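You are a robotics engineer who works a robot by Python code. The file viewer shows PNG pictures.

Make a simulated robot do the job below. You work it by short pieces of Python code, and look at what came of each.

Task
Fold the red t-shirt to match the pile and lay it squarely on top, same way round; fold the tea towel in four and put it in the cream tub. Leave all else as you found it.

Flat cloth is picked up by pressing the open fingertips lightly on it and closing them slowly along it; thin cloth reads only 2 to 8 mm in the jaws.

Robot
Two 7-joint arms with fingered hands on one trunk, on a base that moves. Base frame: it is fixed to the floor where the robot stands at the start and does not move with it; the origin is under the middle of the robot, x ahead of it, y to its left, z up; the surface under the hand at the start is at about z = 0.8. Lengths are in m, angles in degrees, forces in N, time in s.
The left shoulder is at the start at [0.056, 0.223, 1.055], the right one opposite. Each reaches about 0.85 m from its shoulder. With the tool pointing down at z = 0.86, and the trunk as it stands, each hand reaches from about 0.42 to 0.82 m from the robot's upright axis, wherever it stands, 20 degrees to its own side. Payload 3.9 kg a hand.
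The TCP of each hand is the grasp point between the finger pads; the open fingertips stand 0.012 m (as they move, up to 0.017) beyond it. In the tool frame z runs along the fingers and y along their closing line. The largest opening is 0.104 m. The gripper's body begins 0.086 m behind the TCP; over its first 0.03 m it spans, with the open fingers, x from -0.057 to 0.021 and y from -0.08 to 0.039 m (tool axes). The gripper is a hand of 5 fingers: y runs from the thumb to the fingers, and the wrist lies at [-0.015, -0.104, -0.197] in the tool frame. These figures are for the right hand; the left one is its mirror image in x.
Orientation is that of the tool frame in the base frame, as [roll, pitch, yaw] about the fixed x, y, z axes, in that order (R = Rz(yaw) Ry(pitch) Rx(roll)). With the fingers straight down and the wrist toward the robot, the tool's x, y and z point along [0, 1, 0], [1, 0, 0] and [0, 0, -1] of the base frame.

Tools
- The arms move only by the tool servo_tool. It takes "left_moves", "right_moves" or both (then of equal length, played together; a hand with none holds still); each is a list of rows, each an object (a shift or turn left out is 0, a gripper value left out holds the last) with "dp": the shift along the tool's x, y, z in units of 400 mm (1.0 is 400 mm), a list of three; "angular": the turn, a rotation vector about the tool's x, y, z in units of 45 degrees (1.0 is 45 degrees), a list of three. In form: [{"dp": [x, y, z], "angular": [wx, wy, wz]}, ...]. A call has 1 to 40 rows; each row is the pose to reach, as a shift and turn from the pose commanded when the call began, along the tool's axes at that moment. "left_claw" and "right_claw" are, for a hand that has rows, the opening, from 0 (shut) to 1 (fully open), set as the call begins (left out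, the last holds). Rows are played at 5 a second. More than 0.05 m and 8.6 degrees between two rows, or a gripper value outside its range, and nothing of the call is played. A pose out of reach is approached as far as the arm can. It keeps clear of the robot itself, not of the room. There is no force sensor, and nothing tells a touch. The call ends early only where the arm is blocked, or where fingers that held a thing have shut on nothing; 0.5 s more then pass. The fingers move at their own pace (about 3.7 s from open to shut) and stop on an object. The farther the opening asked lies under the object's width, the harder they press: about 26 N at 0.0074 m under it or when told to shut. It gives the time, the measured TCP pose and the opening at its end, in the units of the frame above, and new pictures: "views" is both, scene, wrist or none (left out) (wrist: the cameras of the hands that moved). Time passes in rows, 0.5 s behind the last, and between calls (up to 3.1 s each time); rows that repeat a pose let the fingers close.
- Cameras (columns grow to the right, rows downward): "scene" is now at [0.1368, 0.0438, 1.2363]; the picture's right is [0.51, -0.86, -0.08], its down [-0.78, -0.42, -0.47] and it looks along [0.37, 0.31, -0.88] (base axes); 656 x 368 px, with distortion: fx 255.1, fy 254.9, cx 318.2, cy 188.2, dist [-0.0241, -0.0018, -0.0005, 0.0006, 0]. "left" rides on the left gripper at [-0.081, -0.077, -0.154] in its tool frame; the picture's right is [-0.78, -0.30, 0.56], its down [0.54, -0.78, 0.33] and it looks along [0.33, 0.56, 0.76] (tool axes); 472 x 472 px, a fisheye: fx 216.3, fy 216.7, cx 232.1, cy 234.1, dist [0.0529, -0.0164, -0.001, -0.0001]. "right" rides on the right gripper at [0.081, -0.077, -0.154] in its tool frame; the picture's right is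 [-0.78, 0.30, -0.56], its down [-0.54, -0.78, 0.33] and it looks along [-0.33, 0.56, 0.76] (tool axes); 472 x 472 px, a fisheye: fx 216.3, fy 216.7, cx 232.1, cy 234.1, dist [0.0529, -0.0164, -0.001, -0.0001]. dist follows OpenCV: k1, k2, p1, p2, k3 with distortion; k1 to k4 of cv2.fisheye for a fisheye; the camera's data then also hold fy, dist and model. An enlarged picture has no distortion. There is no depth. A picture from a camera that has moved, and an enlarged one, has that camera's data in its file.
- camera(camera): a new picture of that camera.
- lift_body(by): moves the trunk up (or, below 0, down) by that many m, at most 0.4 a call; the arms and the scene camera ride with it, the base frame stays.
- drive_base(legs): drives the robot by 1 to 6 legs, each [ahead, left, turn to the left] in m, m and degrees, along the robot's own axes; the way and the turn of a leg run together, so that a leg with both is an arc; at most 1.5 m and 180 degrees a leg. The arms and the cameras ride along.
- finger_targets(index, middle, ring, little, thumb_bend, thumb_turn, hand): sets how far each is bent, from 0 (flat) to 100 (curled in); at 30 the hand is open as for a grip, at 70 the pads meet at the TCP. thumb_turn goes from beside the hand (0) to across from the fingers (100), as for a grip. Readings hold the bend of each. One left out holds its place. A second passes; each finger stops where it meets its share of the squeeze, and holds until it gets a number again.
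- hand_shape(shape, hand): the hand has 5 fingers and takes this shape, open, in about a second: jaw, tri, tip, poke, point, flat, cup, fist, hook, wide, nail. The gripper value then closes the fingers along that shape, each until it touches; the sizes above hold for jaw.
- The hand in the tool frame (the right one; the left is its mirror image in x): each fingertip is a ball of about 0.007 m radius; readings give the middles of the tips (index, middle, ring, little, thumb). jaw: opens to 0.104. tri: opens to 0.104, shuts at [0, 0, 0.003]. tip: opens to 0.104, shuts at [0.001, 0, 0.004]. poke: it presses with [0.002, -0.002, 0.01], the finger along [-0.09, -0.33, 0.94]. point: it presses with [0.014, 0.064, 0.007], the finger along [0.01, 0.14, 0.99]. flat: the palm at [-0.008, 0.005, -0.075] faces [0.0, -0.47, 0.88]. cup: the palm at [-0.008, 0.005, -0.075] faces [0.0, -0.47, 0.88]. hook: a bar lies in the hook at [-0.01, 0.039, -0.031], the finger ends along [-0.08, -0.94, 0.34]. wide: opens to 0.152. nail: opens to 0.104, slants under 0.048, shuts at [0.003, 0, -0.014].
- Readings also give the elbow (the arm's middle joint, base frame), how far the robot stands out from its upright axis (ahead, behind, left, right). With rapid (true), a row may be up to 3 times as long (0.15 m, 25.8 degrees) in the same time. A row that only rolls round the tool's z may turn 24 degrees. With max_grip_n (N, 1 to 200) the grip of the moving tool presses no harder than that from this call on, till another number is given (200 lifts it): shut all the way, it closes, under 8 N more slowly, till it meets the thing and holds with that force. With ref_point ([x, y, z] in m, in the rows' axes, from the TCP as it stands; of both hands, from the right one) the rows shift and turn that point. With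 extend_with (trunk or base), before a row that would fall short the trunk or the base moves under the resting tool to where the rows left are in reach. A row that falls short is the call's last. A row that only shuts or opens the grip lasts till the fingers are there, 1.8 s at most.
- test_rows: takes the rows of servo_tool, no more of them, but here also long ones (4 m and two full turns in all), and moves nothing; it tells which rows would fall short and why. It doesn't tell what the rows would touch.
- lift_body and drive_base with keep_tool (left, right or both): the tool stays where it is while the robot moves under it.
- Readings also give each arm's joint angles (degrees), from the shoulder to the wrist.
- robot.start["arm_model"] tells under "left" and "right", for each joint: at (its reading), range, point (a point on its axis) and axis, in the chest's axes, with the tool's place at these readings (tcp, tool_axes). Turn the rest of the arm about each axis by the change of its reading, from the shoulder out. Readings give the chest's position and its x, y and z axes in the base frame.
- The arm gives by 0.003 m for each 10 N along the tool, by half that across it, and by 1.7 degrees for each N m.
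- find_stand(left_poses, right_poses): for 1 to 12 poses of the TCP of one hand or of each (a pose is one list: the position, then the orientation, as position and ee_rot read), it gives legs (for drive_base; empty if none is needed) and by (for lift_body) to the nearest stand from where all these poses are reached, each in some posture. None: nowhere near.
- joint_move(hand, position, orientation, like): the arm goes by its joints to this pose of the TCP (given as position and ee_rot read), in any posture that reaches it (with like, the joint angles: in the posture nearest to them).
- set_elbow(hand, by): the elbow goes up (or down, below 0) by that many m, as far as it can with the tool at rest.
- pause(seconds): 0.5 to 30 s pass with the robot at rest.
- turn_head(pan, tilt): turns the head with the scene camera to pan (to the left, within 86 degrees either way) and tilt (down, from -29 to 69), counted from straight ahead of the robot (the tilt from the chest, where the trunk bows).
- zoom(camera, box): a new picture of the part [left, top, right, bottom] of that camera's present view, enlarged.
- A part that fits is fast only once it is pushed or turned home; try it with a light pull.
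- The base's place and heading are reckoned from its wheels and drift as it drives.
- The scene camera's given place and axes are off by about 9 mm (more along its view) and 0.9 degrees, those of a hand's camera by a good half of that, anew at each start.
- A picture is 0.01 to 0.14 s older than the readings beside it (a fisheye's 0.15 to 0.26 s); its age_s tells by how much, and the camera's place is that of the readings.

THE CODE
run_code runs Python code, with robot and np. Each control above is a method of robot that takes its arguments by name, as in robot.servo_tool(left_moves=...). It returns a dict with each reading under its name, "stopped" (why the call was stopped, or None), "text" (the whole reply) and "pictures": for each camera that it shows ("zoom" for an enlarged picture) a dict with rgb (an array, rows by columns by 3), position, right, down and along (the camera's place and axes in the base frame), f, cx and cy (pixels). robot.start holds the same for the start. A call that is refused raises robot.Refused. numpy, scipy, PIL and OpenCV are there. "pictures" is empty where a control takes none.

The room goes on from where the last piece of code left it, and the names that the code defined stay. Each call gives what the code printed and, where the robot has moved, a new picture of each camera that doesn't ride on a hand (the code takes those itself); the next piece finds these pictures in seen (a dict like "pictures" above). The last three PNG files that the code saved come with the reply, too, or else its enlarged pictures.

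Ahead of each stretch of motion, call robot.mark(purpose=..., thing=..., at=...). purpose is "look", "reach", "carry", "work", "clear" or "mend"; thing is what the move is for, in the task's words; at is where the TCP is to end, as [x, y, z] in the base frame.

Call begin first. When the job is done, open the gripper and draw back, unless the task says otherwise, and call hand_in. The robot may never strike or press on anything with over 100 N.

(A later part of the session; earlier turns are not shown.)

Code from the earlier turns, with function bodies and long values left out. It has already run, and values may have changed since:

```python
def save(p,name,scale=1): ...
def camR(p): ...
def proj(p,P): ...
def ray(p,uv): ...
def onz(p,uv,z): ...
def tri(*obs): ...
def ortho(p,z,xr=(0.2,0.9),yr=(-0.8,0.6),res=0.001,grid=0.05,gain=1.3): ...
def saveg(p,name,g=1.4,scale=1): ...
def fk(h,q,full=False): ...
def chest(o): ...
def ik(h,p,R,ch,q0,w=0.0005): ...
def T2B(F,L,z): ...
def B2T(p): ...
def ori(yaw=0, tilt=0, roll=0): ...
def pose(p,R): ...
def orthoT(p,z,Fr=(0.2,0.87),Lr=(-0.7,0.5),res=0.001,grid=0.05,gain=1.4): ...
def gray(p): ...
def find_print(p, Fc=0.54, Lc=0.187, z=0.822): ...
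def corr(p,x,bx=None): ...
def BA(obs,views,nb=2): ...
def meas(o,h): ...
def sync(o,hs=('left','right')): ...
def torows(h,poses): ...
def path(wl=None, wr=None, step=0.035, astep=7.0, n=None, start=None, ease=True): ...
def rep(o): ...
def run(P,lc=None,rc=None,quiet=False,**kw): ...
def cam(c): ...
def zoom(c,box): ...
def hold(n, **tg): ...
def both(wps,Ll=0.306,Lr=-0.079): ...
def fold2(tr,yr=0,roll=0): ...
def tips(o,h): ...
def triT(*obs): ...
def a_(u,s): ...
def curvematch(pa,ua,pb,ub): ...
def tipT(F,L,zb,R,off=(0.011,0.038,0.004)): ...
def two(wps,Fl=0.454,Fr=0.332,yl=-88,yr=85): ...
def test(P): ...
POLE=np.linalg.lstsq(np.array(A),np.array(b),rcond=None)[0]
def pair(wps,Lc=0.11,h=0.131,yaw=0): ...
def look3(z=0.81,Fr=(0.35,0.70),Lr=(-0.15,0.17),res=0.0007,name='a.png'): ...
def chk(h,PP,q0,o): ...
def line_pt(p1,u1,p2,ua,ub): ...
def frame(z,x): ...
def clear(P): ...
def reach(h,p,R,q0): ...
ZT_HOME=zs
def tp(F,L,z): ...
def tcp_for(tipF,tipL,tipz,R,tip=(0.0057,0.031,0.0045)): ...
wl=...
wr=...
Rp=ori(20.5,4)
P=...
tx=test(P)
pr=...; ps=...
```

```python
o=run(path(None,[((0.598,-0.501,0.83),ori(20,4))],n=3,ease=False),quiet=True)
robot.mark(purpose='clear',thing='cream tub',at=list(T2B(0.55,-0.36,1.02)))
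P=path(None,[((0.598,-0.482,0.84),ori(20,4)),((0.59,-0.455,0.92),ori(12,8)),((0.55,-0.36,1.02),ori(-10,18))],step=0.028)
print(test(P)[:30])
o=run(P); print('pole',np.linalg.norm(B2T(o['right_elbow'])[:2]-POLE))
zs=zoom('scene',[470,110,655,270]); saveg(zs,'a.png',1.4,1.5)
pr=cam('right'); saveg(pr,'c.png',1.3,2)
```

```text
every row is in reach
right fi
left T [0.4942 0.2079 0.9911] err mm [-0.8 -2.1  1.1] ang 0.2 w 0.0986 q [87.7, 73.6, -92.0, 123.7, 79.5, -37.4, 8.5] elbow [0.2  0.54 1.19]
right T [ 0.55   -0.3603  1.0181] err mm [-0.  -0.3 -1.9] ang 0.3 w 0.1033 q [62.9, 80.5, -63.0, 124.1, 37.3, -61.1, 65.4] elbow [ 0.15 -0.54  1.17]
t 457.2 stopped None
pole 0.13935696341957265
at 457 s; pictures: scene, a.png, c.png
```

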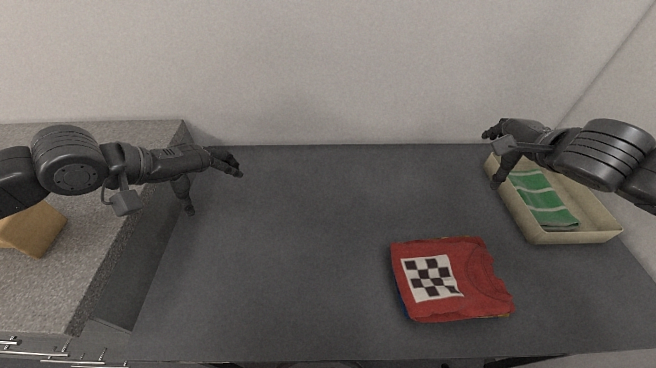

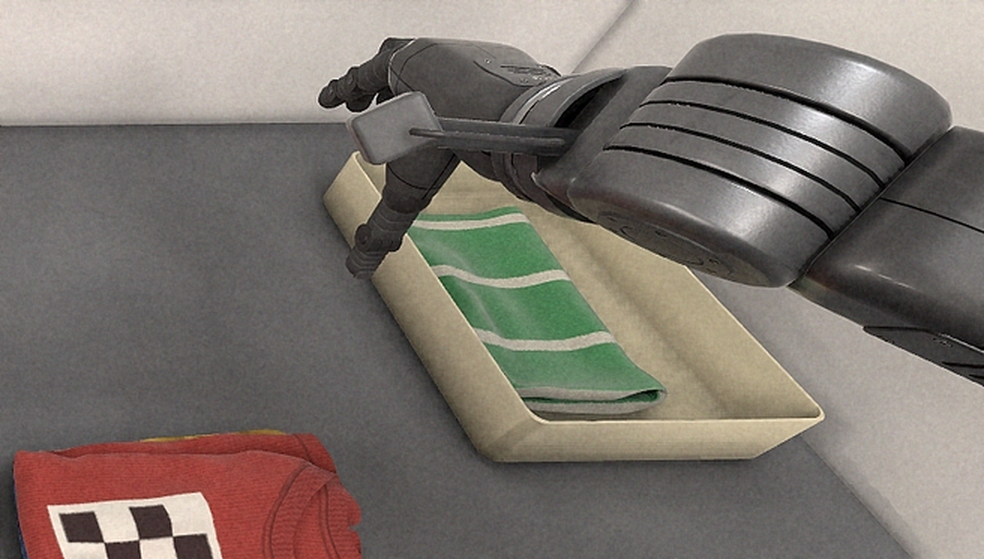

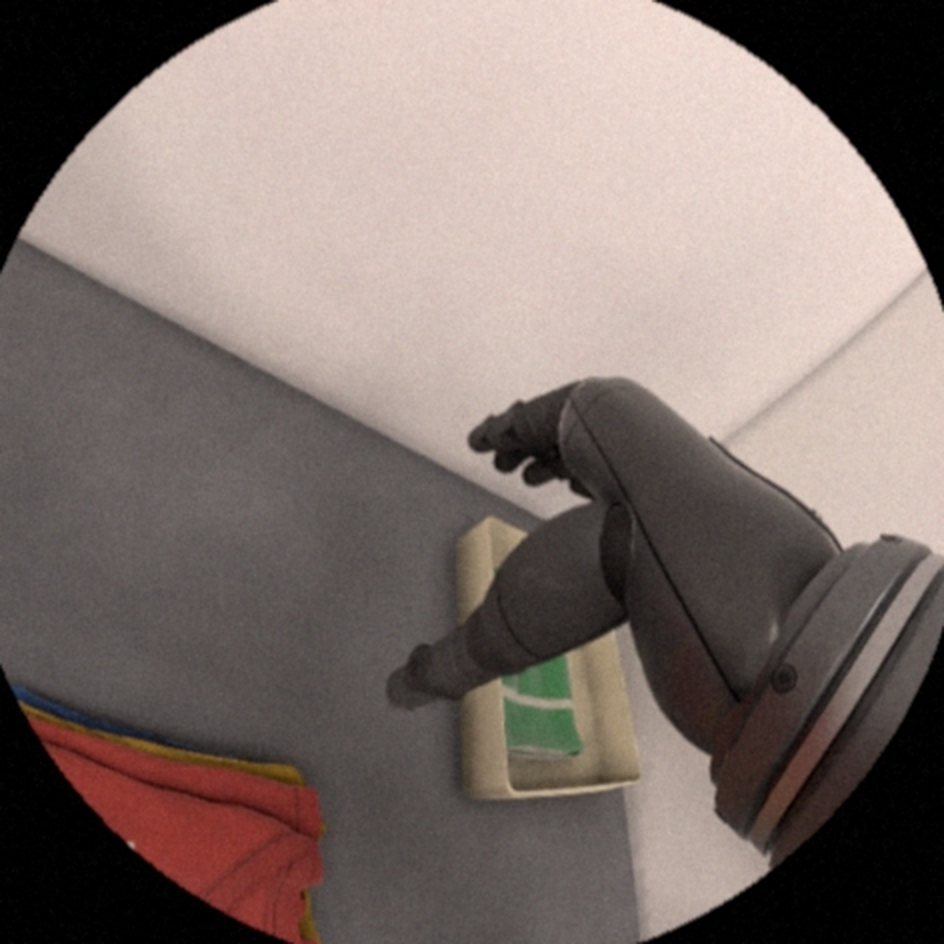

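```python
z1=zoom('scene',[380,225,530,335]); saveg(z1,'a.png',1.3,1.5)
z2=zoom('left',[380,60,471,190]); saveg(z2,'b.png',1.4,1.5)
pl=cam('left'); saveg(pl,'c.png',1.3,2)
for nm,u0,u1 in [('near-left',(534,417),(535,420)),('near-right',(819,412),(823,416))]:
    print(nm,(B2T(onz(zs,a_(u1,1.5),0.861))-B2T(onz(ZT_HOME,a_(u0,1.5),0.861))).round(4))
```

```text
near-left [-0.0027  0.0012  0.    ]
near-right [-0.0034  0.0002  0.    ]
at 457 s; pictures: a.png, b.png, c.png
```

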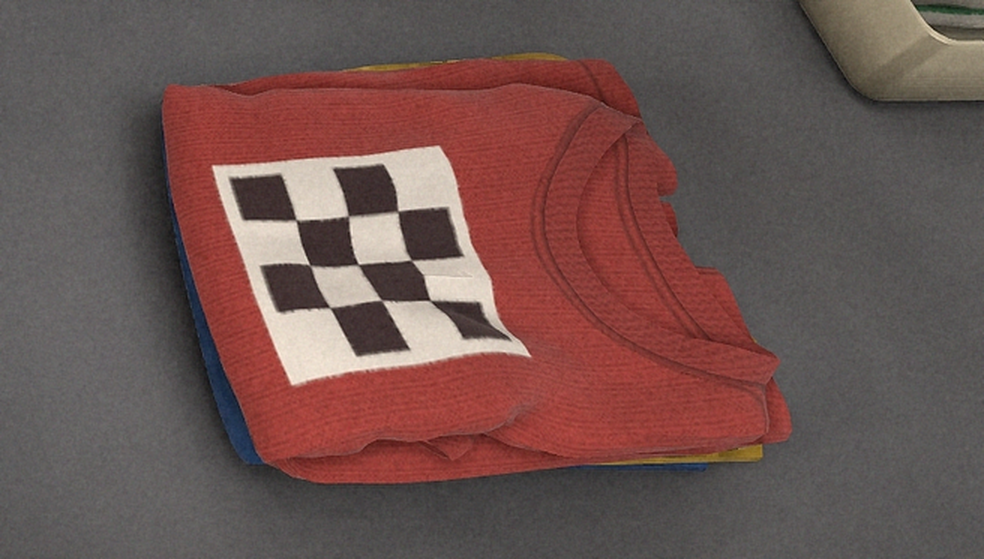

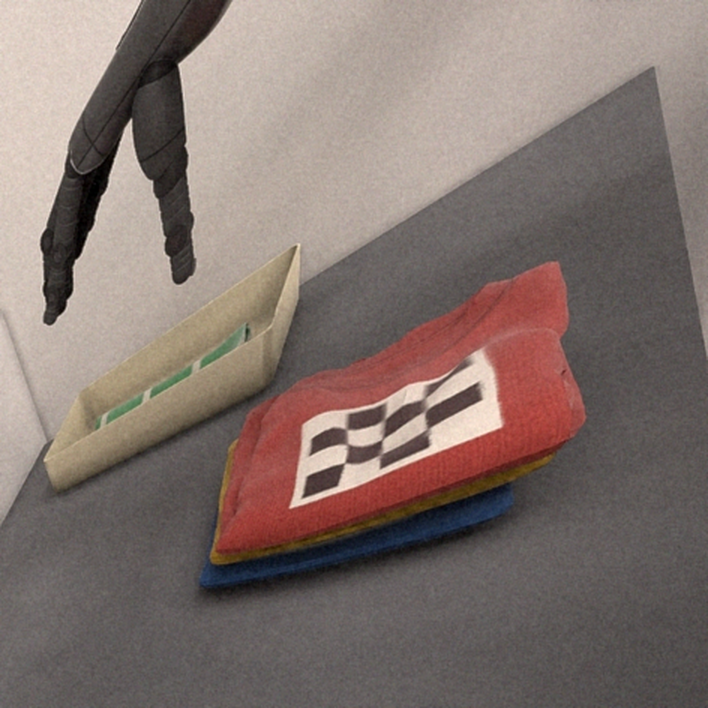

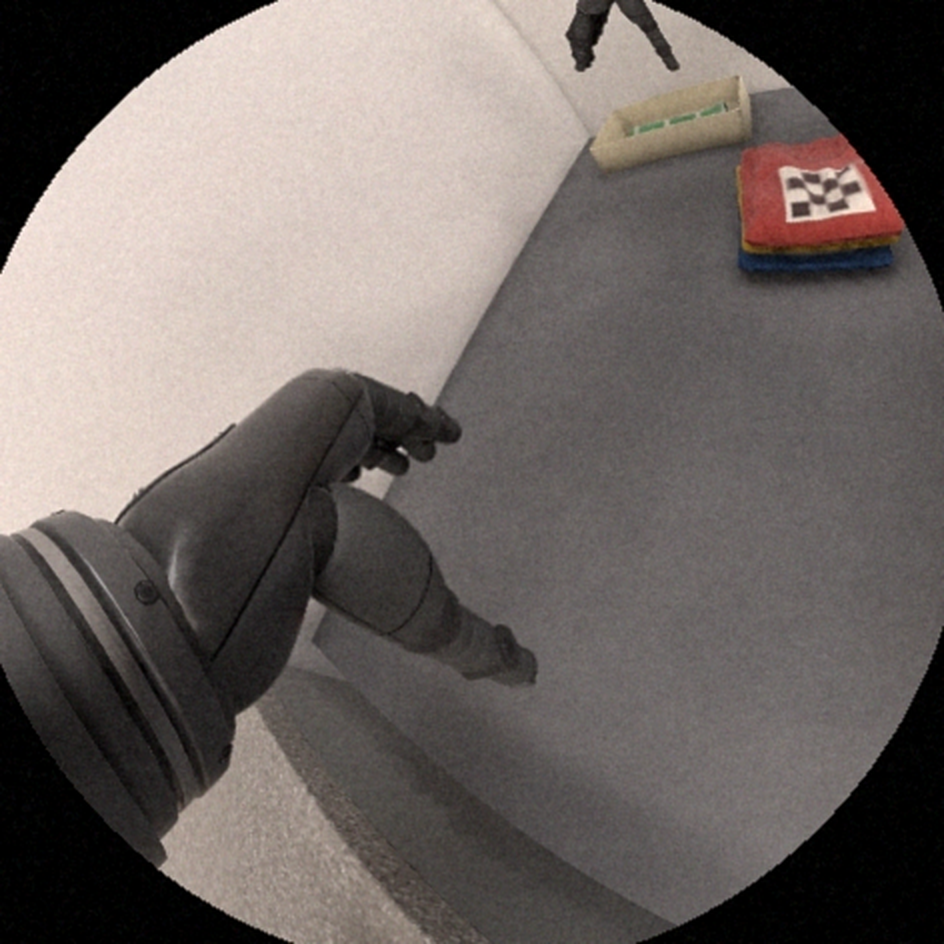

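Request:
hand_in()

```text
Handed in.
```

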